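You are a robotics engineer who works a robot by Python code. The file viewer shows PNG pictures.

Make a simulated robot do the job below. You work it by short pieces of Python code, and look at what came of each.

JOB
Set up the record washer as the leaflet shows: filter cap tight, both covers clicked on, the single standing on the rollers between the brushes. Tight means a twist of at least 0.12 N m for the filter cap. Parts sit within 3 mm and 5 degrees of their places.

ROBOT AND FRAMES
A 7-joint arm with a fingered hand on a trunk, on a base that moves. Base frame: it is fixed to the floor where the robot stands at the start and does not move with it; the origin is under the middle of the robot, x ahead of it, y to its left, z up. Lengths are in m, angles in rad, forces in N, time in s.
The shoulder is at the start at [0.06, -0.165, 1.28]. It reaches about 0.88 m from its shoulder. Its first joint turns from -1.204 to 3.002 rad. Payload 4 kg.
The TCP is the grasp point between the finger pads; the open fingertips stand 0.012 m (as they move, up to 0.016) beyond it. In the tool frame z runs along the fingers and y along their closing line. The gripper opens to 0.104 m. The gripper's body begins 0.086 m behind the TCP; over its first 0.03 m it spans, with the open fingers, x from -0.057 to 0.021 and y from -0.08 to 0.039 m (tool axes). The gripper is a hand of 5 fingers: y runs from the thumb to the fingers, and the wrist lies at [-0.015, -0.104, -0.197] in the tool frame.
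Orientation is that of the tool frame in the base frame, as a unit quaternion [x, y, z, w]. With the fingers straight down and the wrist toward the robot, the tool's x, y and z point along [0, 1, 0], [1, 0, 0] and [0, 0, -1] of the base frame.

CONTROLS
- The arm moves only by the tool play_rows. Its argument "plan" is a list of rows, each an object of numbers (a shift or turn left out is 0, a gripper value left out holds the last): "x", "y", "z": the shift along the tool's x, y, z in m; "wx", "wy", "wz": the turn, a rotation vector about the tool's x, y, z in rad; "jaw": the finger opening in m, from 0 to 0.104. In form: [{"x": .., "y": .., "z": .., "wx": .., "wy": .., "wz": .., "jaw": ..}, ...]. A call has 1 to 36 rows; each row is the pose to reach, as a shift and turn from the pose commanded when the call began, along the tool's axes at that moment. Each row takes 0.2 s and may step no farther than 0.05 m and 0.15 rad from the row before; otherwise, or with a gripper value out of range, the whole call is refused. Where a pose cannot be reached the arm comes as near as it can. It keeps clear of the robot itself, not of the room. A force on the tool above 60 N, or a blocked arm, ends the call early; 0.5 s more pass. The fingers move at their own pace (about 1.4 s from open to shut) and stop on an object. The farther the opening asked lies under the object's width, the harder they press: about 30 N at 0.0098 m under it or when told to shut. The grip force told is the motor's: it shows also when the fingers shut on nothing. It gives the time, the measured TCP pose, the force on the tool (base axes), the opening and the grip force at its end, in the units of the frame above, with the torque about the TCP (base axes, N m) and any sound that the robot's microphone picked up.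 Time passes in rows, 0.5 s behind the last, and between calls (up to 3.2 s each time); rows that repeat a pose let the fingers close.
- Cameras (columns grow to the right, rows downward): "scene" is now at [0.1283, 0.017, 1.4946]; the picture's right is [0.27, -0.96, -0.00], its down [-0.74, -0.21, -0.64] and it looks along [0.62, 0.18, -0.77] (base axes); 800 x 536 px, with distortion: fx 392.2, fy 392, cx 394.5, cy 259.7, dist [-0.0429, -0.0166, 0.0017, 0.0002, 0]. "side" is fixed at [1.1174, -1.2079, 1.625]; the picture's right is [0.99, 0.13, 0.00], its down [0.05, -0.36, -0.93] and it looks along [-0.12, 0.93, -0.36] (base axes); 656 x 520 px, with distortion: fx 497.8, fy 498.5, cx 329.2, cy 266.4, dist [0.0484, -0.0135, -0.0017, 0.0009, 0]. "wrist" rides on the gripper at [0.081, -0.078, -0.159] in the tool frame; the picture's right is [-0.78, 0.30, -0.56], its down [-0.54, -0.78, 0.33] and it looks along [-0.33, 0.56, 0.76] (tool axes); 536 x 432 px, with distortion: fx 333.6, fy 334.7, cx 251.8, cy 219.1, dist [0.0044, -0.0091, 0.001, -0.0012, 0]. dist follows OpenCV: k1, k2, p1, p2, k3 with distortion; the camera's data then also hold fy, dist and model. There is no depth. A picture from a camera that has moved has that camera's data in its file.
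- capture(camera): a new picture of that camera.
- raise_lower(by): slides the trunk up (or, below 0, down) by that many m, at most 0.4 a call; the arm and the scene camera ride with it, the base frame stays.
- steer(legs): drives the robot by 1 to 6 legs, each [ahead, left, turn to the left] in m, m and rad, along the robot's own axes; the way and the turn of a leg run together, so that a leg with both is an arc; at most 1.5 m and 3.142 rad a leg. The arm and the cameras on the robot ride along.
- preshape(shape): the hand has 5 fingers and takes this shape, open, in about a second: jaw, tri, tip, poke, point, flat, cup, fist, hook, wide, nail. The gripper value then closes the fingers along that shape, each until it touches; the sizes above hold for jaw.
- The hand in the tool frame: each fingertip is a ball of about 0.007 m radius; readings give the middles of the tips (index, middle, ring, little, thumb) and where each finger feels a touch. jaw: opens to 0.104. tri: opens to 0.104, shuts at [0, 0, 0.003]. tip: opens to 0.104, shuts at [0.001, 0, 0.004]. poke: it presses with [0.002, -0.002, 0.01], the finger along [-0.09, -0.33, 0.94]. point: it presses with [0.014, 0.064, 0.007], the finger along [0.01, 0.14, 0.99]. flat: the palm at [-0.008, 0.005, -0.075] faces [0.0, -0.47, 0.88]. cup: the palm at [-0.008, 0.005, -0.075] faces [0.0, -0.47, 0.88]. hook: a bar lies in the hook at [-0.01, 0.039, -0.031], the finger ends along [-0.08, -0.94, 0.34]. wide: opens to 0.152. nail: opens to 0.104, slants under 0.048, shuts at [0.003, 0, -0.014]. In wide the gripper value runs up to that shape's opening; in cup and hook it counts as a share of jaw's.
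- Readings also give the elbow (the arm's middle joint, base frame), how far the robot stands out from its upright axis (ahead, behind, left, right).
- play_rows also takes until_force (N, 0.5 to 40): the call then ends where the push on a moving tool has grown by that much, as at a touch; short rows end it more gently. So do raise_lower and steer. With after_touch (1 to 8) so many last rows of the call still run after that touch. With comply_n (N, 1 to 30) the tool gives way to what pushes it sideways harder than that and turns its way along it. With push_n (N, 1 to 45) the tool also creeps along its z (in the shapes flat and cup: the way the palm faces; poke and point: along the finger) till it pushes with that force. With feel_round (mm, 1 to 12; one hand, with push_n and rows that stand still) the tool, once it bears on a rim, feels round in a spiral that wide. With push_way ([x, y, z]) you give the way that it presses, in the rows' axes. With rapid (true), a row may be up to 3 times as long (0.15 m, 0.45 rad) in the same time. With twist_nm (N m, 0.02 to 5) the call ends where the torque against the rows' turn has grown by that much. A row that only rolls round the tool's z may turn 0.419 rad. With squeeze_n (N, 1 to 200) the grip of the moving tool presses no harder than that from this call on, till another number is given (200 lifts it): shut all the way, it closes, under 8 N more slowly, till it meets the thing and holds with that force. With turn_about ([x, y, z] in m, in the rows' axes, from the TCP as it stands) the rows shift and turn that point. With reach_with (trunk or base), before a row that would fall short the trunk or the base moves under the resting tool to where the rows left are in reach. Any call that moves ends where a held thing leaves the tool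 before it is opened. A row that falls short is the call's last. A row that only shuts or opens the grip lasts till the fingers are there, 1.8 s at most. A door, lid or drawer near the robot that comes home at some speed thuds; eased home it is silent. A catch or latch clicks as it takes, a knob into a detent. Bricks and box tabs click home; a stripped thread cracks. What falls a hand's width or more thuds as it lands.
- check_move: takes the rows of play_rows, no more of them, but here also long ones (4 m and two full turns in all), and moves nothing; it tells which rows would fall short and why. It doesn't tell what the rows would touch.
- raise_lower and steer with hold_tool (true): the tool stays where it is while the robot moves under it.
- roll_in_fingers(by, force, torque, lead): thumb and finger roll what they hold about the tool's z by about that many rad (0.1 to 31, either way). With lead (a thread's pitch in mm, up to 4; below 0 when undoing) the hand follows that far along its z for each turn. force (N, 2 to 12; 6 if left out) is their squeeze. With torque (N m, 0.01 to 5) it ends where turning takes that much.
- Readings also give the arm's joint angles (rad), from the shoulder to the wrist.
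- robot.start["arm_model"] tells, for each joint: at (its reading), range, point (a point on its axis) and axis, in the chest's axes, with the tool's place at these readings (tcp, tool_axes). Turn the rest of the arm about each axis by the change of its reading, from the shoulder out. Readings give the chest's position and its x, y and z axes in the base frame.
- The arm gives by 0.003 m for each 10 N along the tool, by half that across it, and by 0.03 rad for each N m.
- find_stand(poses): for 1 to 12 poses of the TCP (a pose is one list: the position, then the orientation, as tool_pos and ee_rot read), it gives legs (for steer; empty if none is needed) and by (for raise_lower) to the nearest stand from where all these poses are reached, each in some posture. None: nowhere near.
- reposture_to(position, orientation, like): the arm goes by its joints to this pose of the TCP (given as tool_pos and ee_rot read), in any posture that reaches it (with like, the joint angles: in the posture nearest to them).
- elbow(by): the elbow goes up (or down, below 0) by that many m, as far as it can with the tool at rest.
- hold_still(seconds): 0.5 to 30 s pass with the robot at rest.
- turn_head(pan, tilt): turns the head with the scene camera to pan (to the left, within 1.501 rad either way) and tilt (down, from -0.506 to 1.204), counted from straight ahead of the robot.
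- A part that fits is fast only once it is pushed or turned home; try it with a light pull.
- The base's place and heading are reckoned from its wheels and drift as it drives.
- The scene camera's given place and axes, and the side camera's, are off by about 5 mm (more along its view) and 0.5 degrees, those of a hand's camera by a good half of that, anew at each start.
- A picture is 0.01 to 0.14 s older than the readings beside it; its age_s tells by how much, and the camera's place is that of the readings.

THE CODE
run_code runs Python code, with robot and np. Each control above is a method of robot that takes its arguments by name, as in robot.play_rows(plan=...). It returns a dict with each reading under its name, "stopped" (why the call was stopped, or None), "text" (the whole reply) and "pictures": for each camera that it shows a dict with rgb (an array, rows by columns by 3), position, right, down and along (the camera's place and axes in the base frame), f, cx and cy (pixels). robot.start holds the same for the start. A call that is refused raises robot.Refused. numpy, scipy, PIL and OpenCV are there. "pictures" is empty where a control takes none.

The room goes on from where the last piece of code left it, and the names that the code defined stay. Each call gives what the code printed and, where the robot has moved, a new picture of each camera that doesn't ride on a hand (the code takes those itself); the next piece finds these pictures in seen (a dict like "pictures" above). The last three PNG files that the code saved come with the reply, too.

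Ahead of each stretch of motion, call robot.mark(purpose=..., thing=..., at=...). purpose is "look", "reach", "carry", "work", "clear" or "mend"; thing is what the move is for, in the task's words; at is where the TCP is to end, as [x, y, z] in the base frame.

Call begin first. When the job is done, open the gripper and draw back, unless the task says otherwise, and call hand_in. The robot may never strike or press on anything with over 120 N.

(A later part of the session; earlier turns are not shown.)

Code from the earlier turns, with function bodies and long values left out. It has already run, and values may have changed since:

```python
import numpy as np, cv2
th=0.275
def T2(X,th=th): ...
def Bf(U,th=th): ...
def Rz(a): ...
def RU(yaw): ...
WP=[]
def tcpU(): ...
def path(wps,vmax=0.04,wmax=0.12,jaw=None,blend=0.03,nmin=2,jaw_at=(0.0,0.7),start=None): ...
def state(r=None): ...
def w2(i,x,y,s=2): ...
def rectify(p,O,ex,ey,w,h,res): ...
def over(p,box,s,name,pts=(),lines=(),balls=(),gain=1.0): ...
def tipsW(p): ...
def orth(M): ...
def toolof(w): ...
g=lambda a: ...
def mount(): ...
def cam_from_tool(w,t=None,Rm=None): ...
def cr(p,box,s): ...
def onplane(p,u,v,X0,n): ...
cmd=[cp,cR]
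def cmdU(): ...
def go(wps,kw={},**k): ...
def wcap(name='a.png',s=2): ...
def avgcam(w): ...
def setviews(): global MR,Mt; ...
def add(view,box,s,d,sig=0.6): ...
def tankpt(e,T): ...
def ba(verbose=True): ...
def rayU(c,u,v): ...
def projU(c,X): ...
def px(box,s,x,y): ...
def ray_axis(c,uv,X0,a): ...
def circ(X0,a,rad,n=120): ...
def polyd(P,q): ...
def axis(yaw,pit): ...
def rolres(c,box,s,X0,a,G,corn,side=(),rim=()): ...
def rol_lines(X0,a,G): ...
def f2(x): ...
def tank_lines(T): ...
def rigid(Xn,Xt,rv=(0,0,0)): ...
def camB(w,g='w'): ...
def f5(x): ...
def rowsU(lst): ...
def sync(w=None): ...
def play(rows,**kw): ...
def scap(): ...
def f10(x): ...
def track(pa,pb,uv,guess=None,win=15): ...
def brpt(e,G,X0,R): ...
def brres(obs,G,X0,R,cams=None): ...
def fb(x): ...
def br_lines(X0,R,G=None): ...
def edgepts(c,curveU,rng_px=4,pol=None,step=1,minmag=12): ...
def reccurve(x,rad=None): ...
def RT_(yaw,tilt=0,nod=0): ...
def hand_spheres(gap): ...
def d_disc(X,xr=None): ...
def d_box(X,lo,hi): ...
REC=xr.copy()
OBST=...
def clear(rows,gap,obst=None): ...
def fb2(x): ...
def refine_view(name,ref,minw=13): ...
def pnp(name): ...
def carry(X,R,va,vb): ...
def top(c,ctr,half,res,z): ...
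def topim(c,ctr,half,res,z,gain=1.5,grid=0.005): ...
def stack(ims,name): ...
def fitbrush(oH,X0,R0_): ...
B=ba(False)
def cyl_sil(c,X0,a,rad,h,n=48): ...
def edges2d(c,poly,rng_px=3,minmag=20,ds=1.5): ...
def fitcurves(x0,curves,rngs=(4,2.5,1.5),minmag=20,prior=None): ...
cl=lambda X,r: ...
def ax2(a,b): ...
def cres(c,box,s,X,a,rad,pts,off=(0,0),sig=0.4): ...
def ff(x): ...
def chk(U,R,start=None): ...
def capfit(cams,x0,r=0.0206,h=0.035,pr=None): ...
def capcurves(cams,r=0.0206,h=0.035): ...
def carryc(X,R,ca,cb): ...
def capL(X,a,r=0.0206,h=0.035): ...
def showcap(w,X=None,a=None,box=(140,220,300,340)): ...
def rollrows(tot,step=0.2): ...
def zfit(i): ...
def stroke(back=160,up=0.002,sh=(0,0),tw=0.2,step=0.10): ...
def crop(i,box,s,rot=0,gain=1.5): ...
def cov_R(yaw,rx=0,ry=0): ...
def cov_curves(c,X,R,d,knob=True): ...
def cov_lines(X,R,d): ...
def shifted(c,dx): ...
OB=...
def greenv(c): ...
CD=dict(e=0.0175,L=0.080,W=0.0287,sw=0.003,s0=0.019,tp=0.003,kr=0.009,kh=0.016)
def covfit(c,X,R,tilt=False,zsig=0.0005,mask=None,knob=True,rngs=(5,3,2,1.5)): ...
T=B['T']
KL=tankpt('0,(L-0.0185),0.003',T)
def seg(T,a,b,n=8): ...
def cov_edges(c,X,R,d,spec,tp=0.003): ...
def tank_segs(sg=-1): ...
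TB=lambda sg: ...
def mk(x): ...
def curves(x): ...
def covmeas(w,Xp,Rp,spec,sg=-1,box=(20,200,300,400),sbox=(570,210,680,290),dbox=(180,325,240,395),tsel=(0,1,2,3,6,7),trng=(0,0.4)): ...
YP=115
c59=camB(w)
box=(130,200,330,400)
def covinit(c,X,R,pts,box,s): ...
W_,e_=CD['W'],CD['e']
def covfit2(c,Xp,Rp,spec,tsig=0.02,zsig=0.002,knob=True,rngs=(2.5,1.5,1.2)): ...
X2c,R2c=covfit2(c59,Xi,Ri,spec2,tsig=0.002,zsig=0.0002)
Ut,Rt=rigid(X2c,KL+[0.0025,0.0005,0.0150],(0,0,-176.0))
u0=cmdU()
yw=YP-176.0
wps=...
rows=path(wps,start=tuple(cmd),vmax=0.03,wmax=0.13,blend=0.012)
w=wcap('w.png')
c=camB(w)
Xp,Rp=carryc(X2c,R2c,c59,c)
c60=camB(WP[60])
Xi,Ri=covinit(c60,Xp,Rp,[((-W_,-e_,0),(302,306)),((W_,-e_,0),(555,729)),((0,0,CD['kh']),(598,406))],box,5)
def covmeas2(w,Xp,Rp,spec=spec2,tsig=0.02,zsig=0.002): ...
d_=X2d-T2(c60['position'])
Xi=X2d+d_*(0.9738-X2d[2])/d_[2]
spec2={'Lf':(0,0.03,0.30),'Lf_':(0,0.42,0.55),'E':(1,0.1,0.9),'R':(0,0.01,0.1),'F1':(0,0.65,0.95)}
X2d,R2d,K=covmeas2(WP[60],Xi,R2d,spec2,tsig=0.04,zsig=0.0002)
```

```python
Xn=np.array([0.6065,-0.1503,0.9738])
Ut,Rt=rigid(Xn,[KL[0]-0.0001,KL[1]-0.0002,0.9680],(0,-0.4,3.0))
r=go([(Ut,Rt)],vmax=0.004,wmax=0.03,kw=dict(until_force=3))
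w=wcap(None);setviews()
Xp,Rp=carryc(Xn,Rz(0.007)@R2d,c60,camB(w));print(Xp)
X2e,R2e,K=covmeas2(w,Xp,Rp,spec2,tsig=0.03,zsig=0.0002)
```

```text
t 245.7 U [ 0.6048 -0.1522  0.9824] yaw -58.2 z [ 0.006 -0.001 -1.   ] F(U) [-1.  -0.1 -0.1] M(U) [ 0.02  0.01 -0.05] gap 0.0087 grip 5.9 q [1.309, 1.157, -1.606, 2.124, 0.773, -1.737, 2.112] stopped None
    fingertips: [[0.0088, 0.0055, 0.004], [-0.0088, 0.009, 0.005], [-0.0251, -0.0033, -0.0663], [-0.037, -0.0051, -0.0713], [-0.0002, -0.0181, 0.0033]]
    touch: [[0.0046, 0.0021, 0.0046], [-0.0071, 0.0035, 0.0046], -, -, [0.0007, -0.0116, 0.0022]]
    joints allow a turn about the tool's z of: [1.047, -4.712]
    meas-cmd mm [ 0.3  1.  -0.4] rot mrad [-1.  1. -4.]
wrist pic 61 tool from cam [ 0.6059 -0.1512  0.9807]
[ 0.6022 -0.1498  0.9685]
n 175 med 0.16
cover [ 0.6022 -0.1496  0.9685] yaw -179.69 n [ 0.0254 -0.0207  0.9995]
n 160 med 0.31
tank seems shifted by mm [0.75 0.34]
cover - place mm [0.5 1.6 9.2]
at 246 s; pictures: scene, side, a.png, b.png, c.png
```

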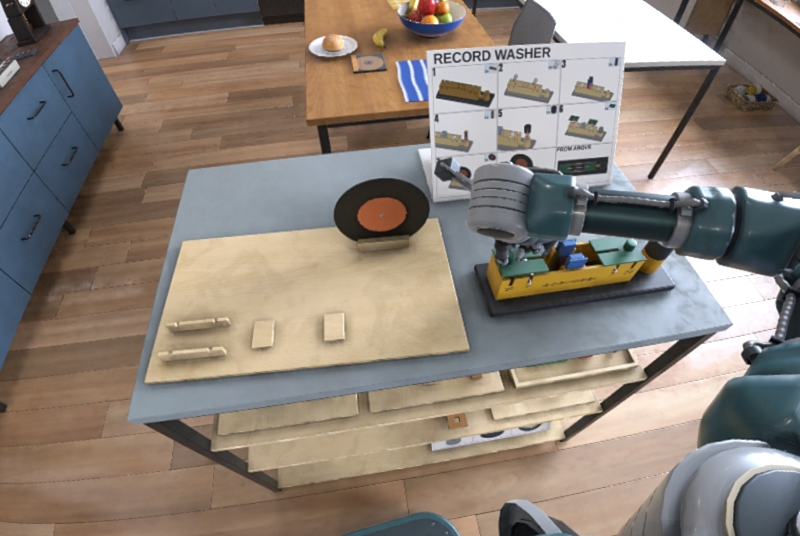

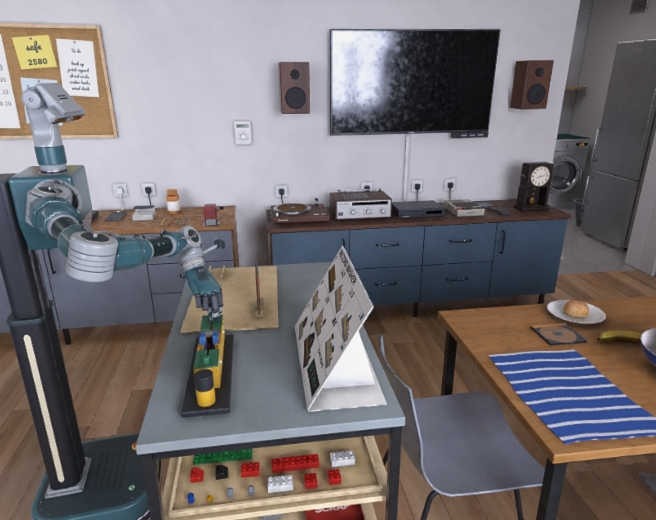

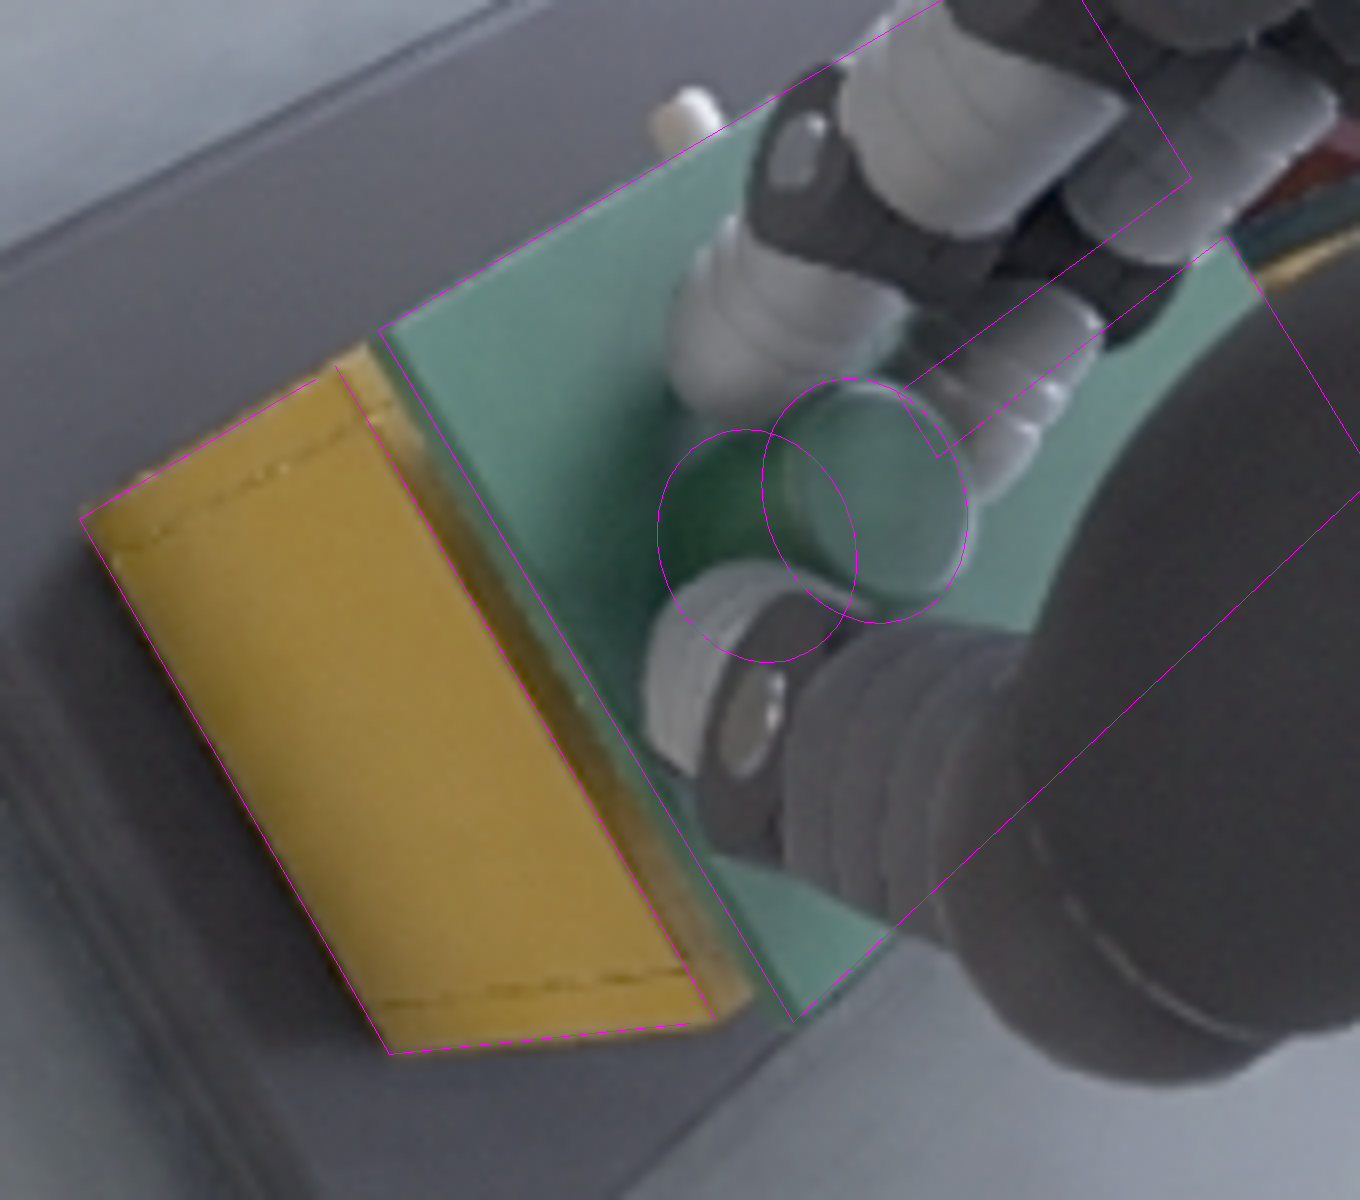

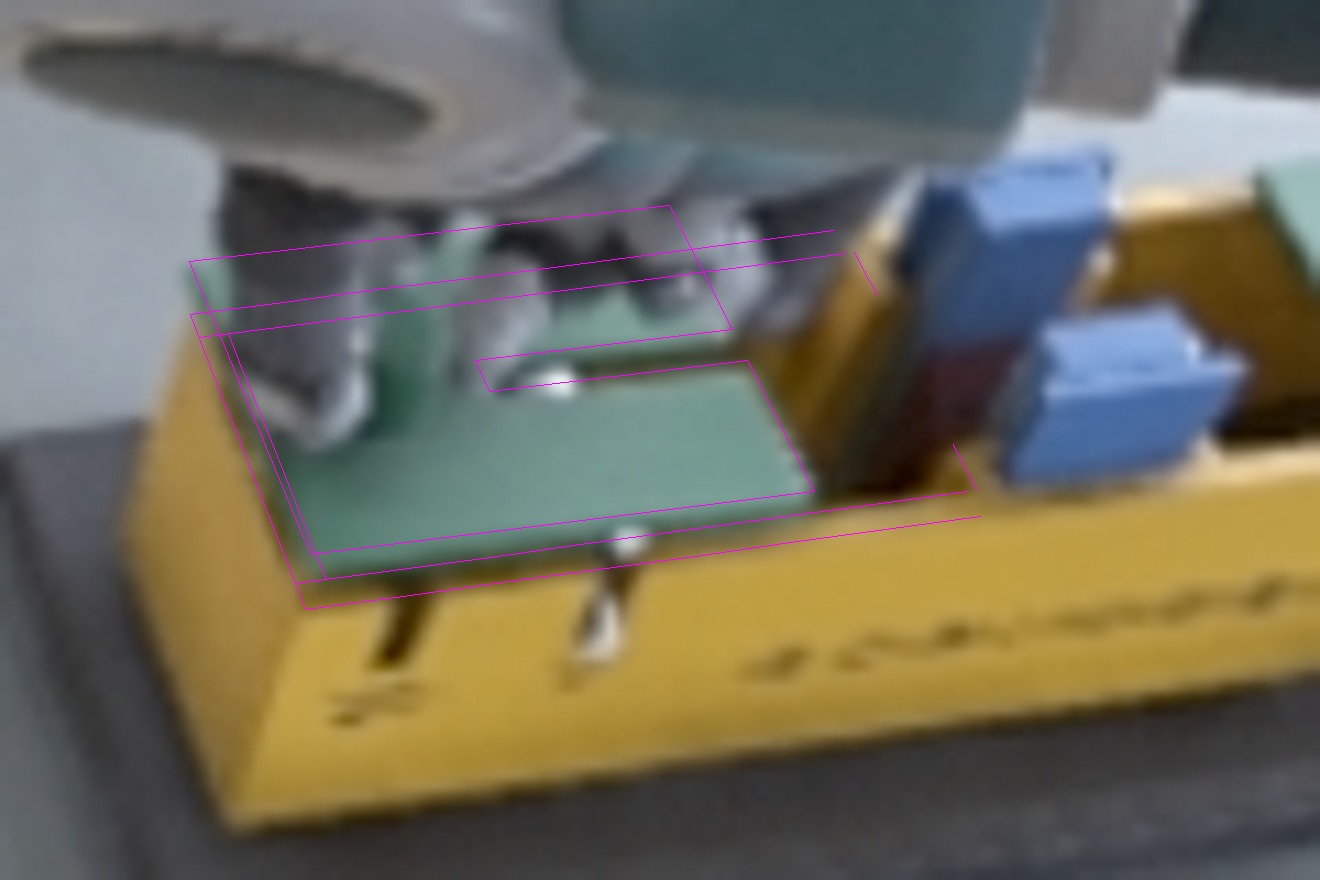

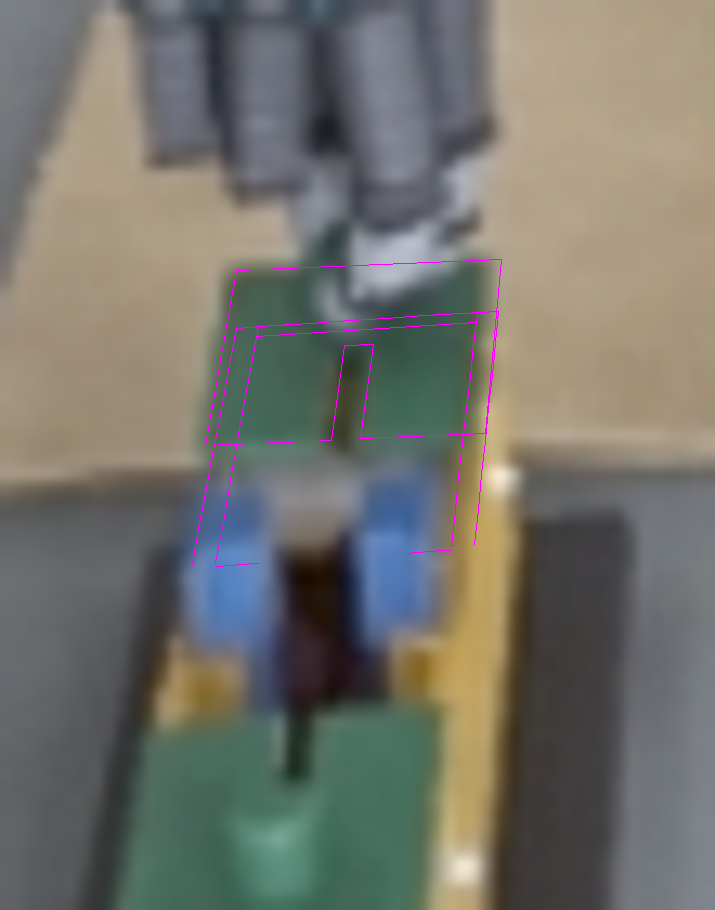

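```python
u0=cmdU()
d=np.array([-0.0002,-0.0016,0])
lst=[(u0+d+[0,0,-0.0003],None,None)]+[(u0+d+[0,0,-dz],None,None) for dz in np.arange(0.0015,0.0126,0.0015)]
r=play(rowsU(lst),until_force=4.0)
w=wcap(None);setviews()
Xp,Rp=carryc(X2e,R2e,camB(WP[61]),camB(w));print(Xp)
X2f,R2f,K=covmeas2(w,Xp,Rp,spec2,tsig=0.03,zsig=0.0002)
```

```text
t 248.1 U [ 0.6054 -0.1543  0.9726] yaw -58.2 z [ 0.006 -0.001 -1.   ] F(U) [-1.2 -0.5 -0.7] M(U) [-0.    0.02 -0.01] gap 0.0093 grip 8.2 q [1.288, 1.154, -1.609, 2.112, 0.757, -1.719, 2.117] stopped stopped in row 9: the force on the tool changed by as much as was asked; the commanded pose now lies on the row's line, as far along as the tool got
    fingertips: [[0.0083, 0.0059, 0.0031], [-0.0091, 0.0086, 0.0046], [-0.0251, -0.0033, -0.0663], [-0.037, -0.0051, -0.0713], [-0.0002, -0.0181, 0.0033]]
    touch: [[0.0039, 0.0018, 0.0034], [-0.0065, 0.004, 0.0038], -, -, [-0.001, -0.0122, 0.0033]]
    joints allow a turn about the tool's z of: [1.047, -4.712]
    heard: snap
    stopped in row 9: the force on the tool changed by as much as was asked; the commanded pose now lies on the row's line, as far along as the tool got
    meas-cmd mm [1.2 0.6 0. ] rot mrad [-1.  1. -4.]
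wrist pic 62 tool from cam [ 0.6051 -0.1533  0.9714]
[ 0.6022 -0.1517  0.9589]
n 196 med 0.11
cover [ 0.6017 -0.152   0.959 ] yaw 179.45 n [ 0.0279 -0.0307  0.9991]
n 170 med 0.21
tank seems shifted by mm [ 0.58 -0.5 ]
cover - place mm [ 0.1 -0.  -0.4]
at 248 s; pictures: scene, side, a.png, b.png, c.png
```

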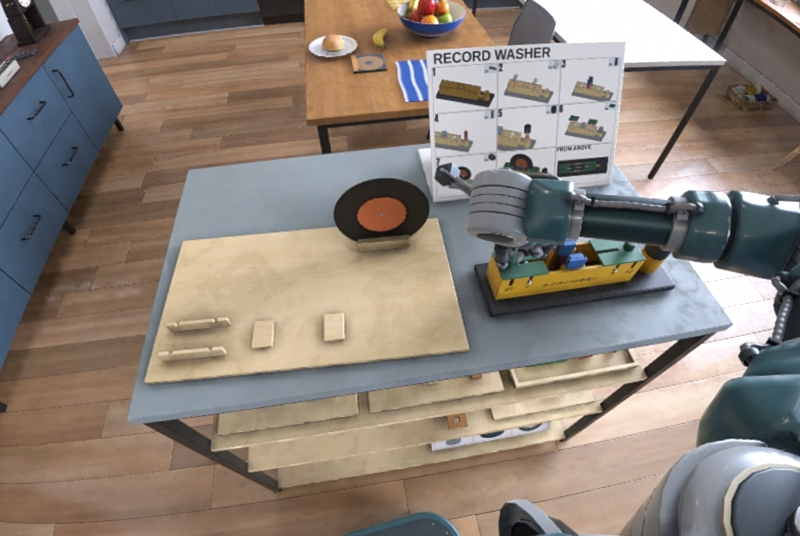

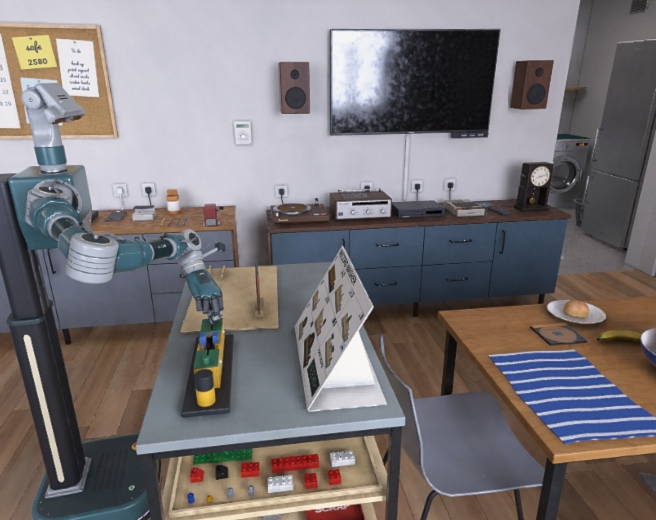

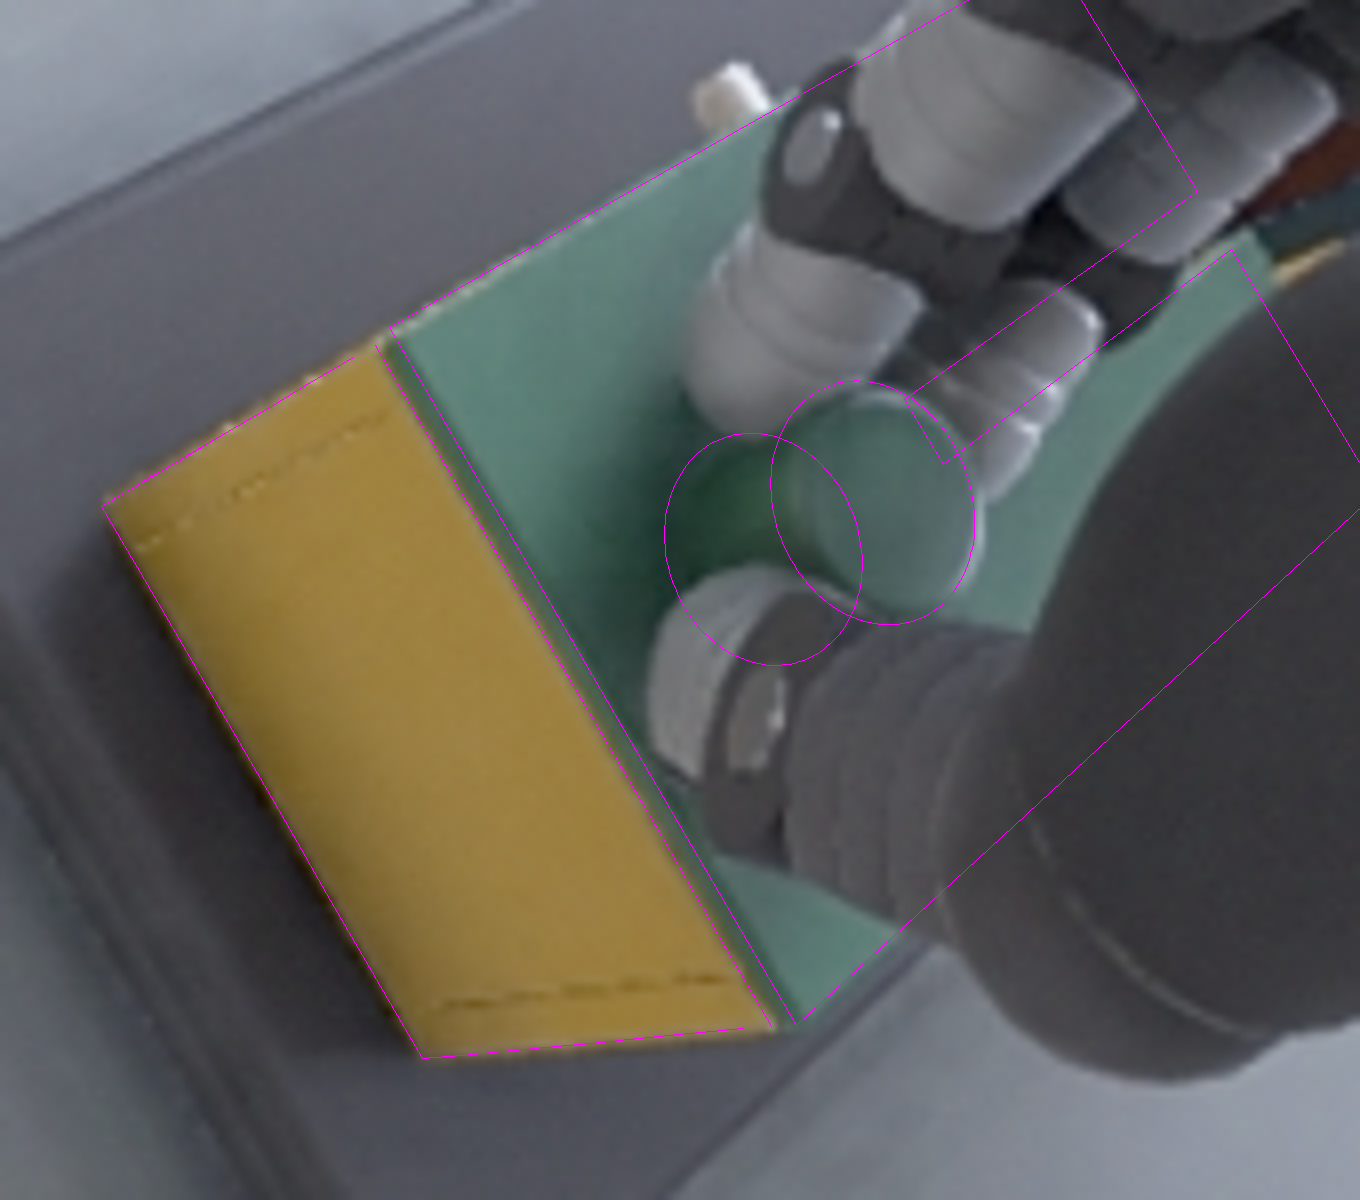

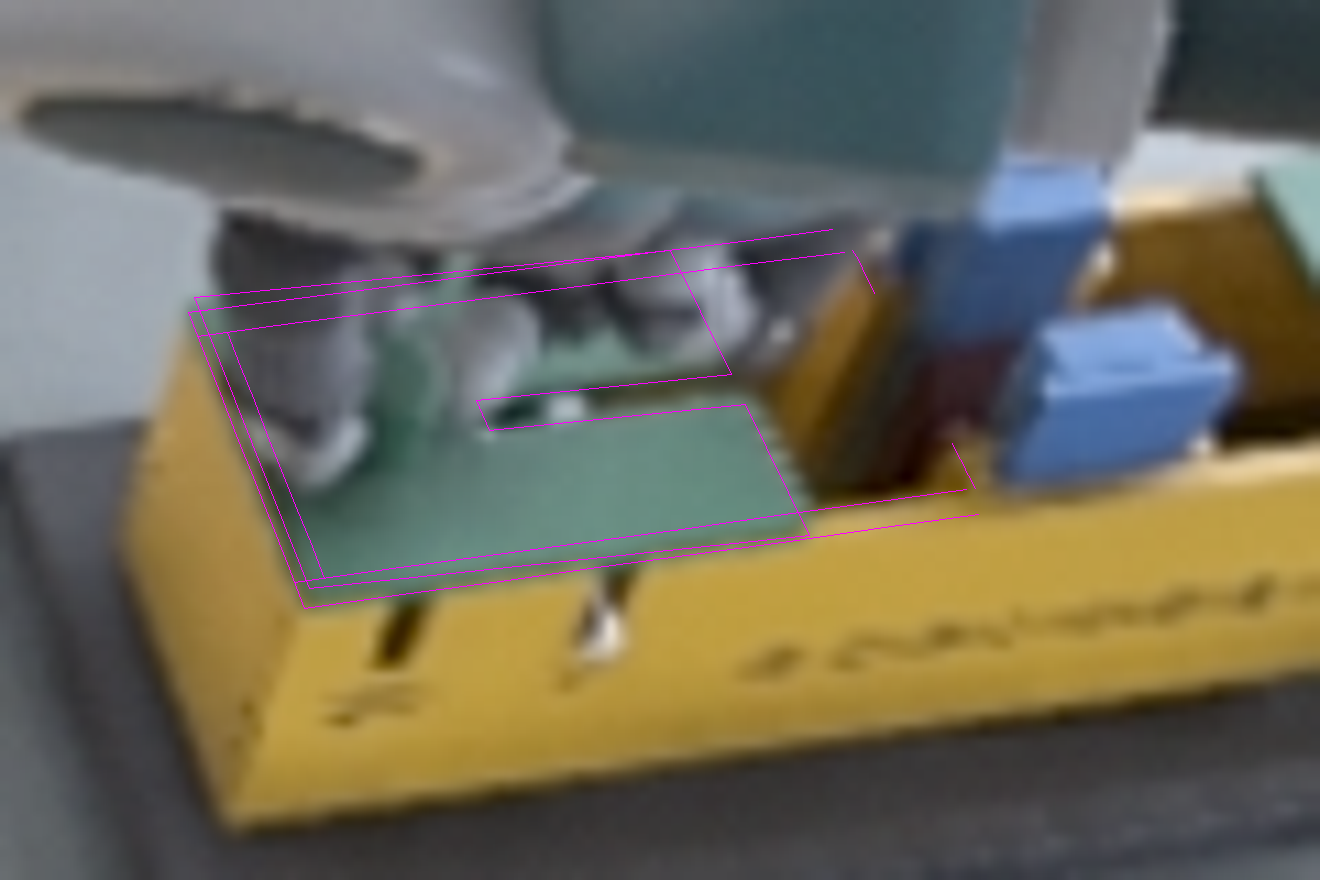

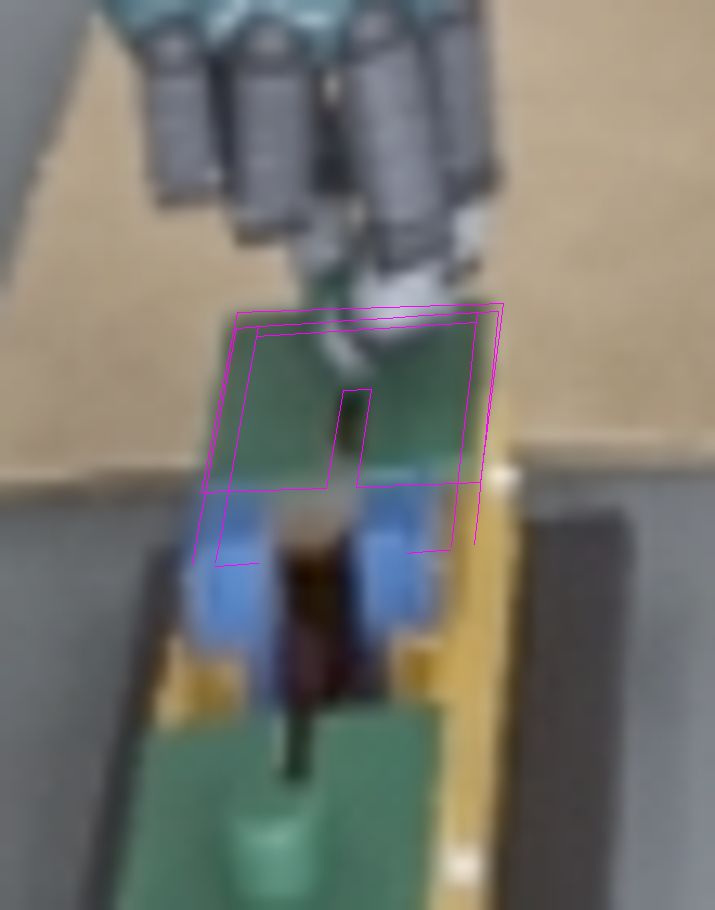

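```python
robot.mark(purpose='work',thing='second cover',at=list(Bf(tcpU())))
r=play([{'z':-0.0008*k} for k in range(1,8)],until_force=2.2)
w=wcap(None);setviews()
over(camB(w),(140,220,310,370),8,'a.png',gain=1.5)
print(REC)
```

```text
t 249.2 U [ 0.605  -0.1527  0.9726] yaw -58.2 z [ 0.007 -0.003 -1.   ] F(U) [-1.7  0.7 -1.6] M(U) [-0.02 -0.01  0.02] gap 0.0079 grip 7.8 q [1.288, 1.155, -1.607, 2.114, 0.756, -1.719, 2.117] stopped stopped in row 3: the force on the tool changed by as much as was asked; the commanded pose now lies on the row's line, as far along as the tool got
    fingertips: [[0.0094, 0.0054, 0.0035], [-0.0086, 0.0086, 0.0052], [-0.0251, -0.0033, -0.0663], [-0.037, -0.0051, -0.0713], [0.0002, -0.0176, 0.003]]
    touch: [[0.0045, 0.0015, 0.0035], [-0.0064, 0.0033, 0.0058], -, -, [-0.0011, -0.0116, 0.0029]]
    joints allow a turn about the tool's z of: [1.047, -4.712]
    stopped in row 3: the force on the tool changed by as much as was asked; the commanded pose now lies on the row's line, as far along as the tool got
    meas-cmd mm [0.7 2.1 0. ] rot mrad [-3.  0. -4.]
wrist pic 63 tool from cam [ 0.6054 -0.155   0.9728]
[ 0.7345  0.046   0.9756 -0.0398  0.02    0.0873]
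at 249 s; pictures: scene, side, a.png
```

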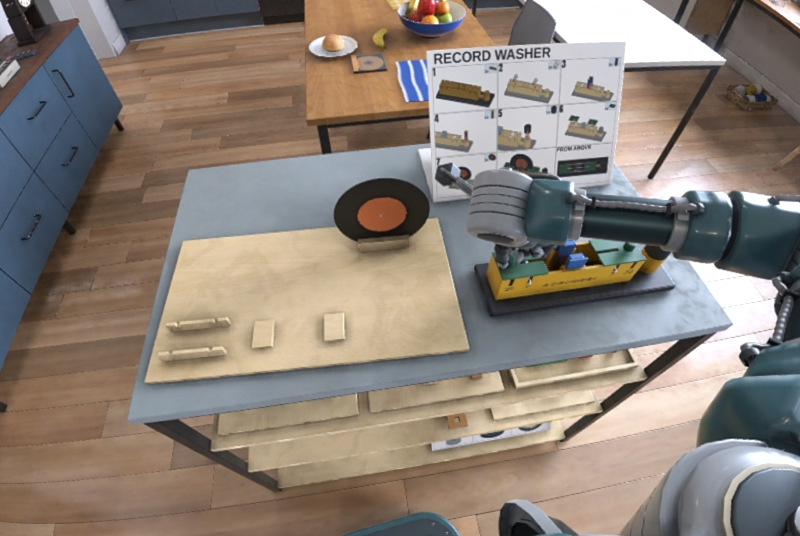

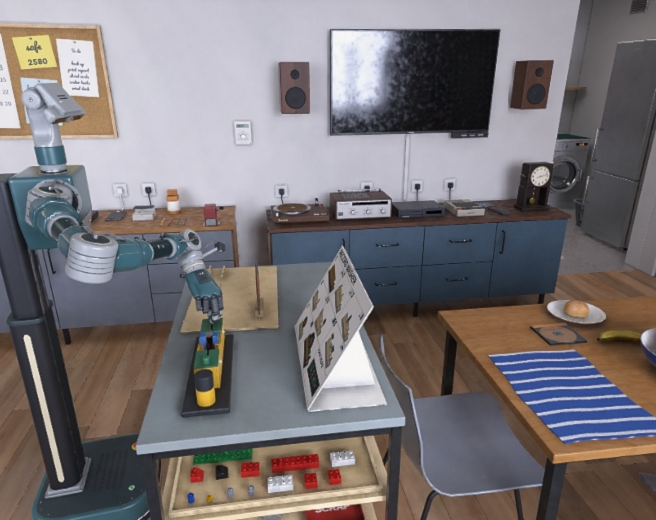

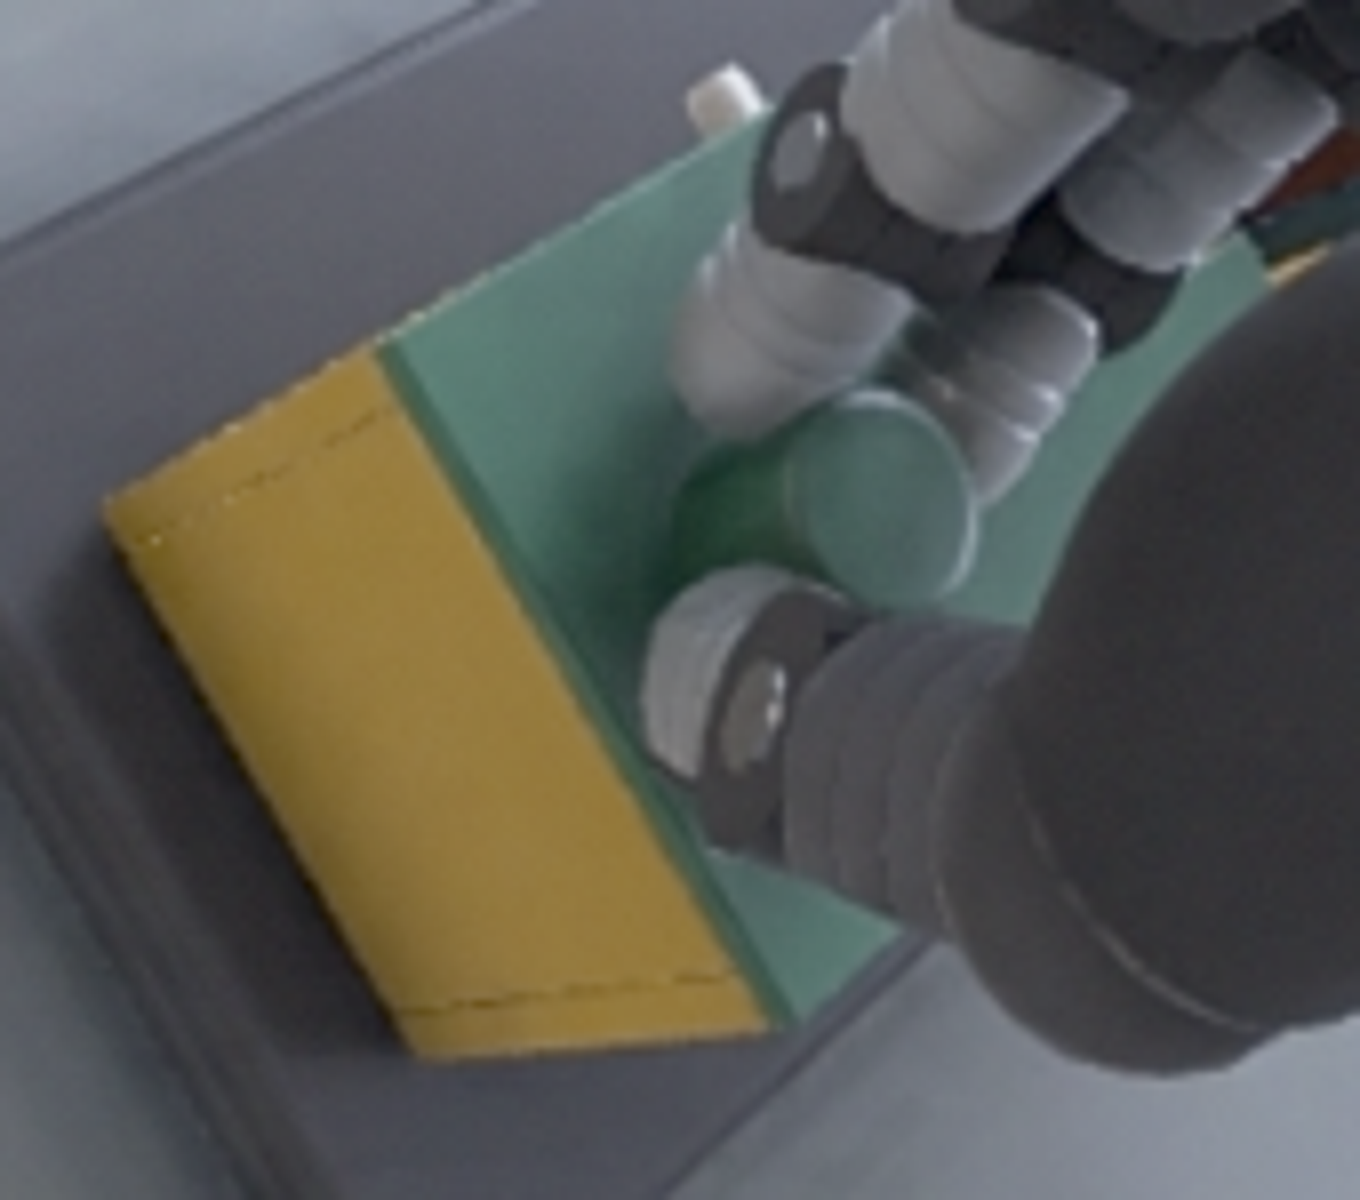

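```python
S,D=scap();cs=camB(S,'s');cd=dict(B['cams']['D']);cd['rgb']=D['rgb']
def recL(x,r=None): return reccurve(x,r)@Rz(th).T
P_=reccurve(REC);print('top',P_[np.argmax(P_[:,2])])
over(camB(WP[50]),(140,0,400,120),5,'a.png',lines=[recL(REC)[i:i+2] for i in range(89) if reccurve(REC)[i,2]<0.99],gain=1.6)
over(cs,(325,170,440,255),9,'b.png',lines=[recL(REC)],gain=1.4)
over(cd,(240,255,280,325),13,'c.png',lines=[recL(REC)],gain=1.4)
```

```text
top [0.7327 0.0445 1.0629]
at 249 s; pictures: a.png, b.png, c.png
```

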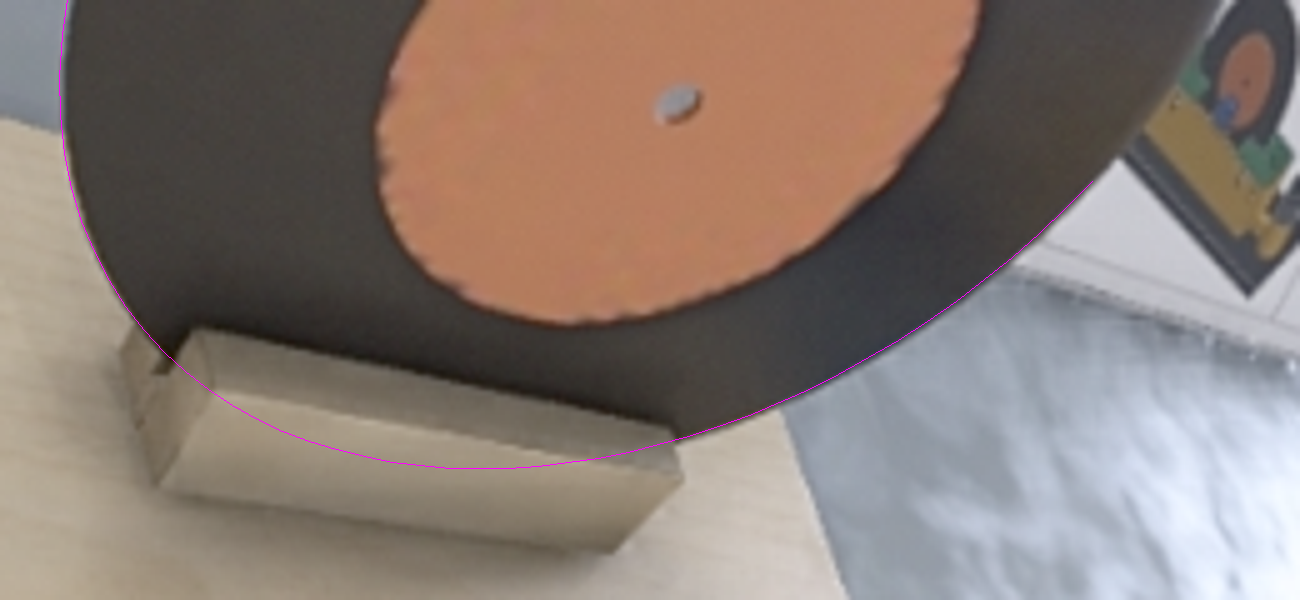

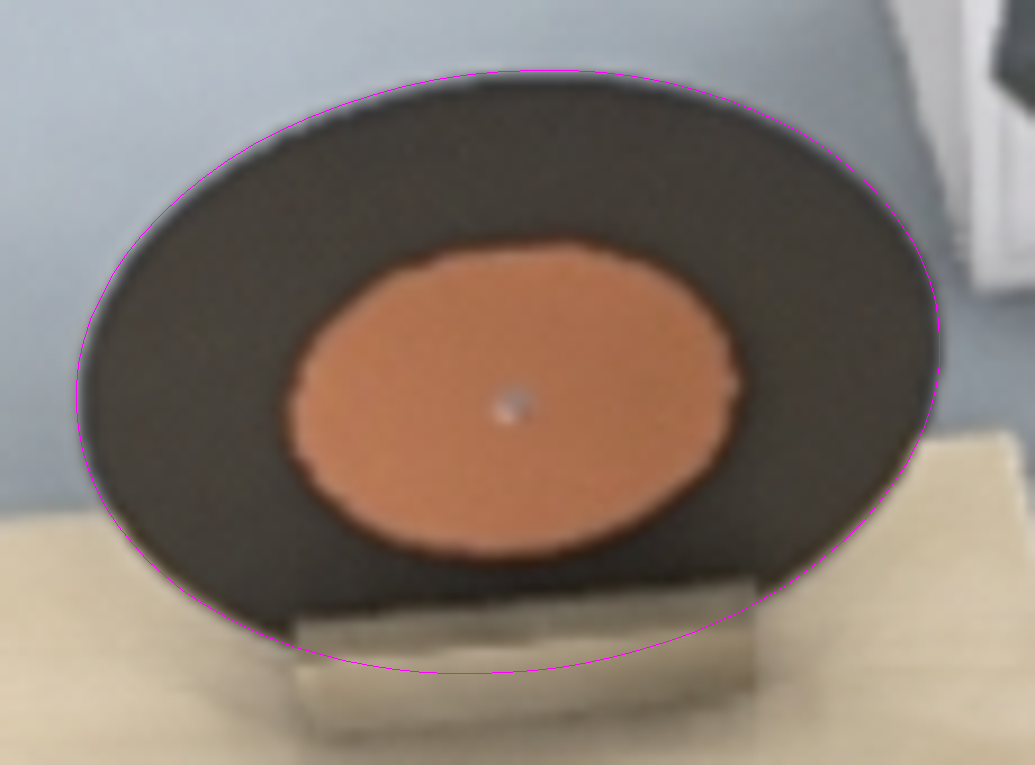

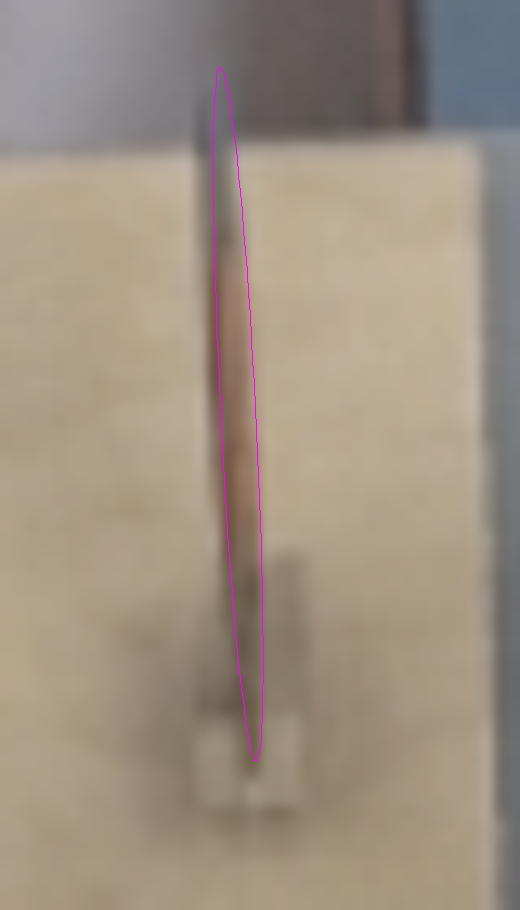

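```python
u0=cmdU()
robot.mark(purpose='clear',thing='second cover',at=list(Bf(u0+[0,0,0.03])))
r=play([{'jaw':0.034}])
robot.mark(purpose='reach',thing='single',at=list(Bf([0.7320,0.046,1.047])))
wps=[(u0+[0,0,0.04],None),([0.645,-0.08,1.095],RU(-30)),([0.7325,0.046,1.112],RU(-2.3)),([0.7325,0.046,1.087],RU(-2.3))]
rows=path(wps,start=tuple(cmd),vmax=0.034,blend=0.014)
OB['cover2']=lambda X:np.maximum(np.hypot(X[:,0]-0.6015,X[:,1]+0.152)-0.009,X[:,2]-0.976)
OB['leaflet']=OBST['leaflet']
print(len(rows),clear(rows,0.034,OB))
r=go(wps,vmax=0.034,blend=0.014)
w=wcap('w.png');setviews()
over(camB(w),(100,150,400,432),4,'a.png',lines=[recL(REC),recL(REC,0.0445)],gain=1.6)
```

```text
t 250.9 U [ 0.6052 -0.1529  0.9729] yaw -58.2 z [ 0.007 -0.003 -1.   ] F(U) [-0.7 -0.1  0.2] M(U) [-0.03 -0.01 -0.04] gap 0.0337 grip 0.1 q [1.288, 1.155, -1.607, 2.114, 0.757, -1.721, 2.117] stopped None
    mean force: [-0.46, 0.07, -0.5]
    fingertips: [[0.0088, 0.0243, 0.0051], [-0.0095, 0.0234, 0.0039], [-0.0259, -0.0078, -0.0563], [-0.0352, -0.0076, -0.0621], [0.0001, -0.0244, 0.0034]]
    joints allow a turn about the tool's z of: [1.047, -4.712]
    meas-cmd mm [0.9 2.  0.3] rot mrad [-3.  0. -4.]
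13 {'record': (0.0234, 12, [0.0, 0.025, 0.004]), 'cap': (0.2027, 0, [-0.045, 0.035, -0.08]), 'brush': (0.0414, 0, [-0.028, 0.036, -0.048]), 'cover1': (0.1461, 0, [-0.045, 0.035, -0.08]), 'cover2': (0.0041, 0, [0.0, -0.025, 0.003]), 'leaflet': (0.1973, 12, [-0.045, 0.036, -0.056])}
t 254.1 U [0.7321 0.046  1.087 ] yaw -2.7 z [ 0.001 -0.004 -1.   ] F(U) [0.6 0.2 0.6] M(U) [ 0.04 -0.01  0.02] gap 0.0337 grip 0.1 q [1.497, 0.757, -1.468, 1.801, 0.922, -1.4, 1.22] stopped None
    fingertips: [[0.0088, 0.0243, 0.0051], [-0.0085, 0.0252, 0.0036], [-0.0261, -0.0076, -0.0561], [-0.0356, -0.0091, -0.0626], [0.0001, -0.0244, 0.0034]]
    joints allow a turn about the tool's z of: [2.443, -2.793]
    meas-cmd mm [-0.4  0.  -0. ] rot mrad [-4. -1. -7.]
wrist pic 64 tool from cam [0.7329 0.0449 1.0859]
at 254 s; pictures: scene, side, w.png, a.png
```

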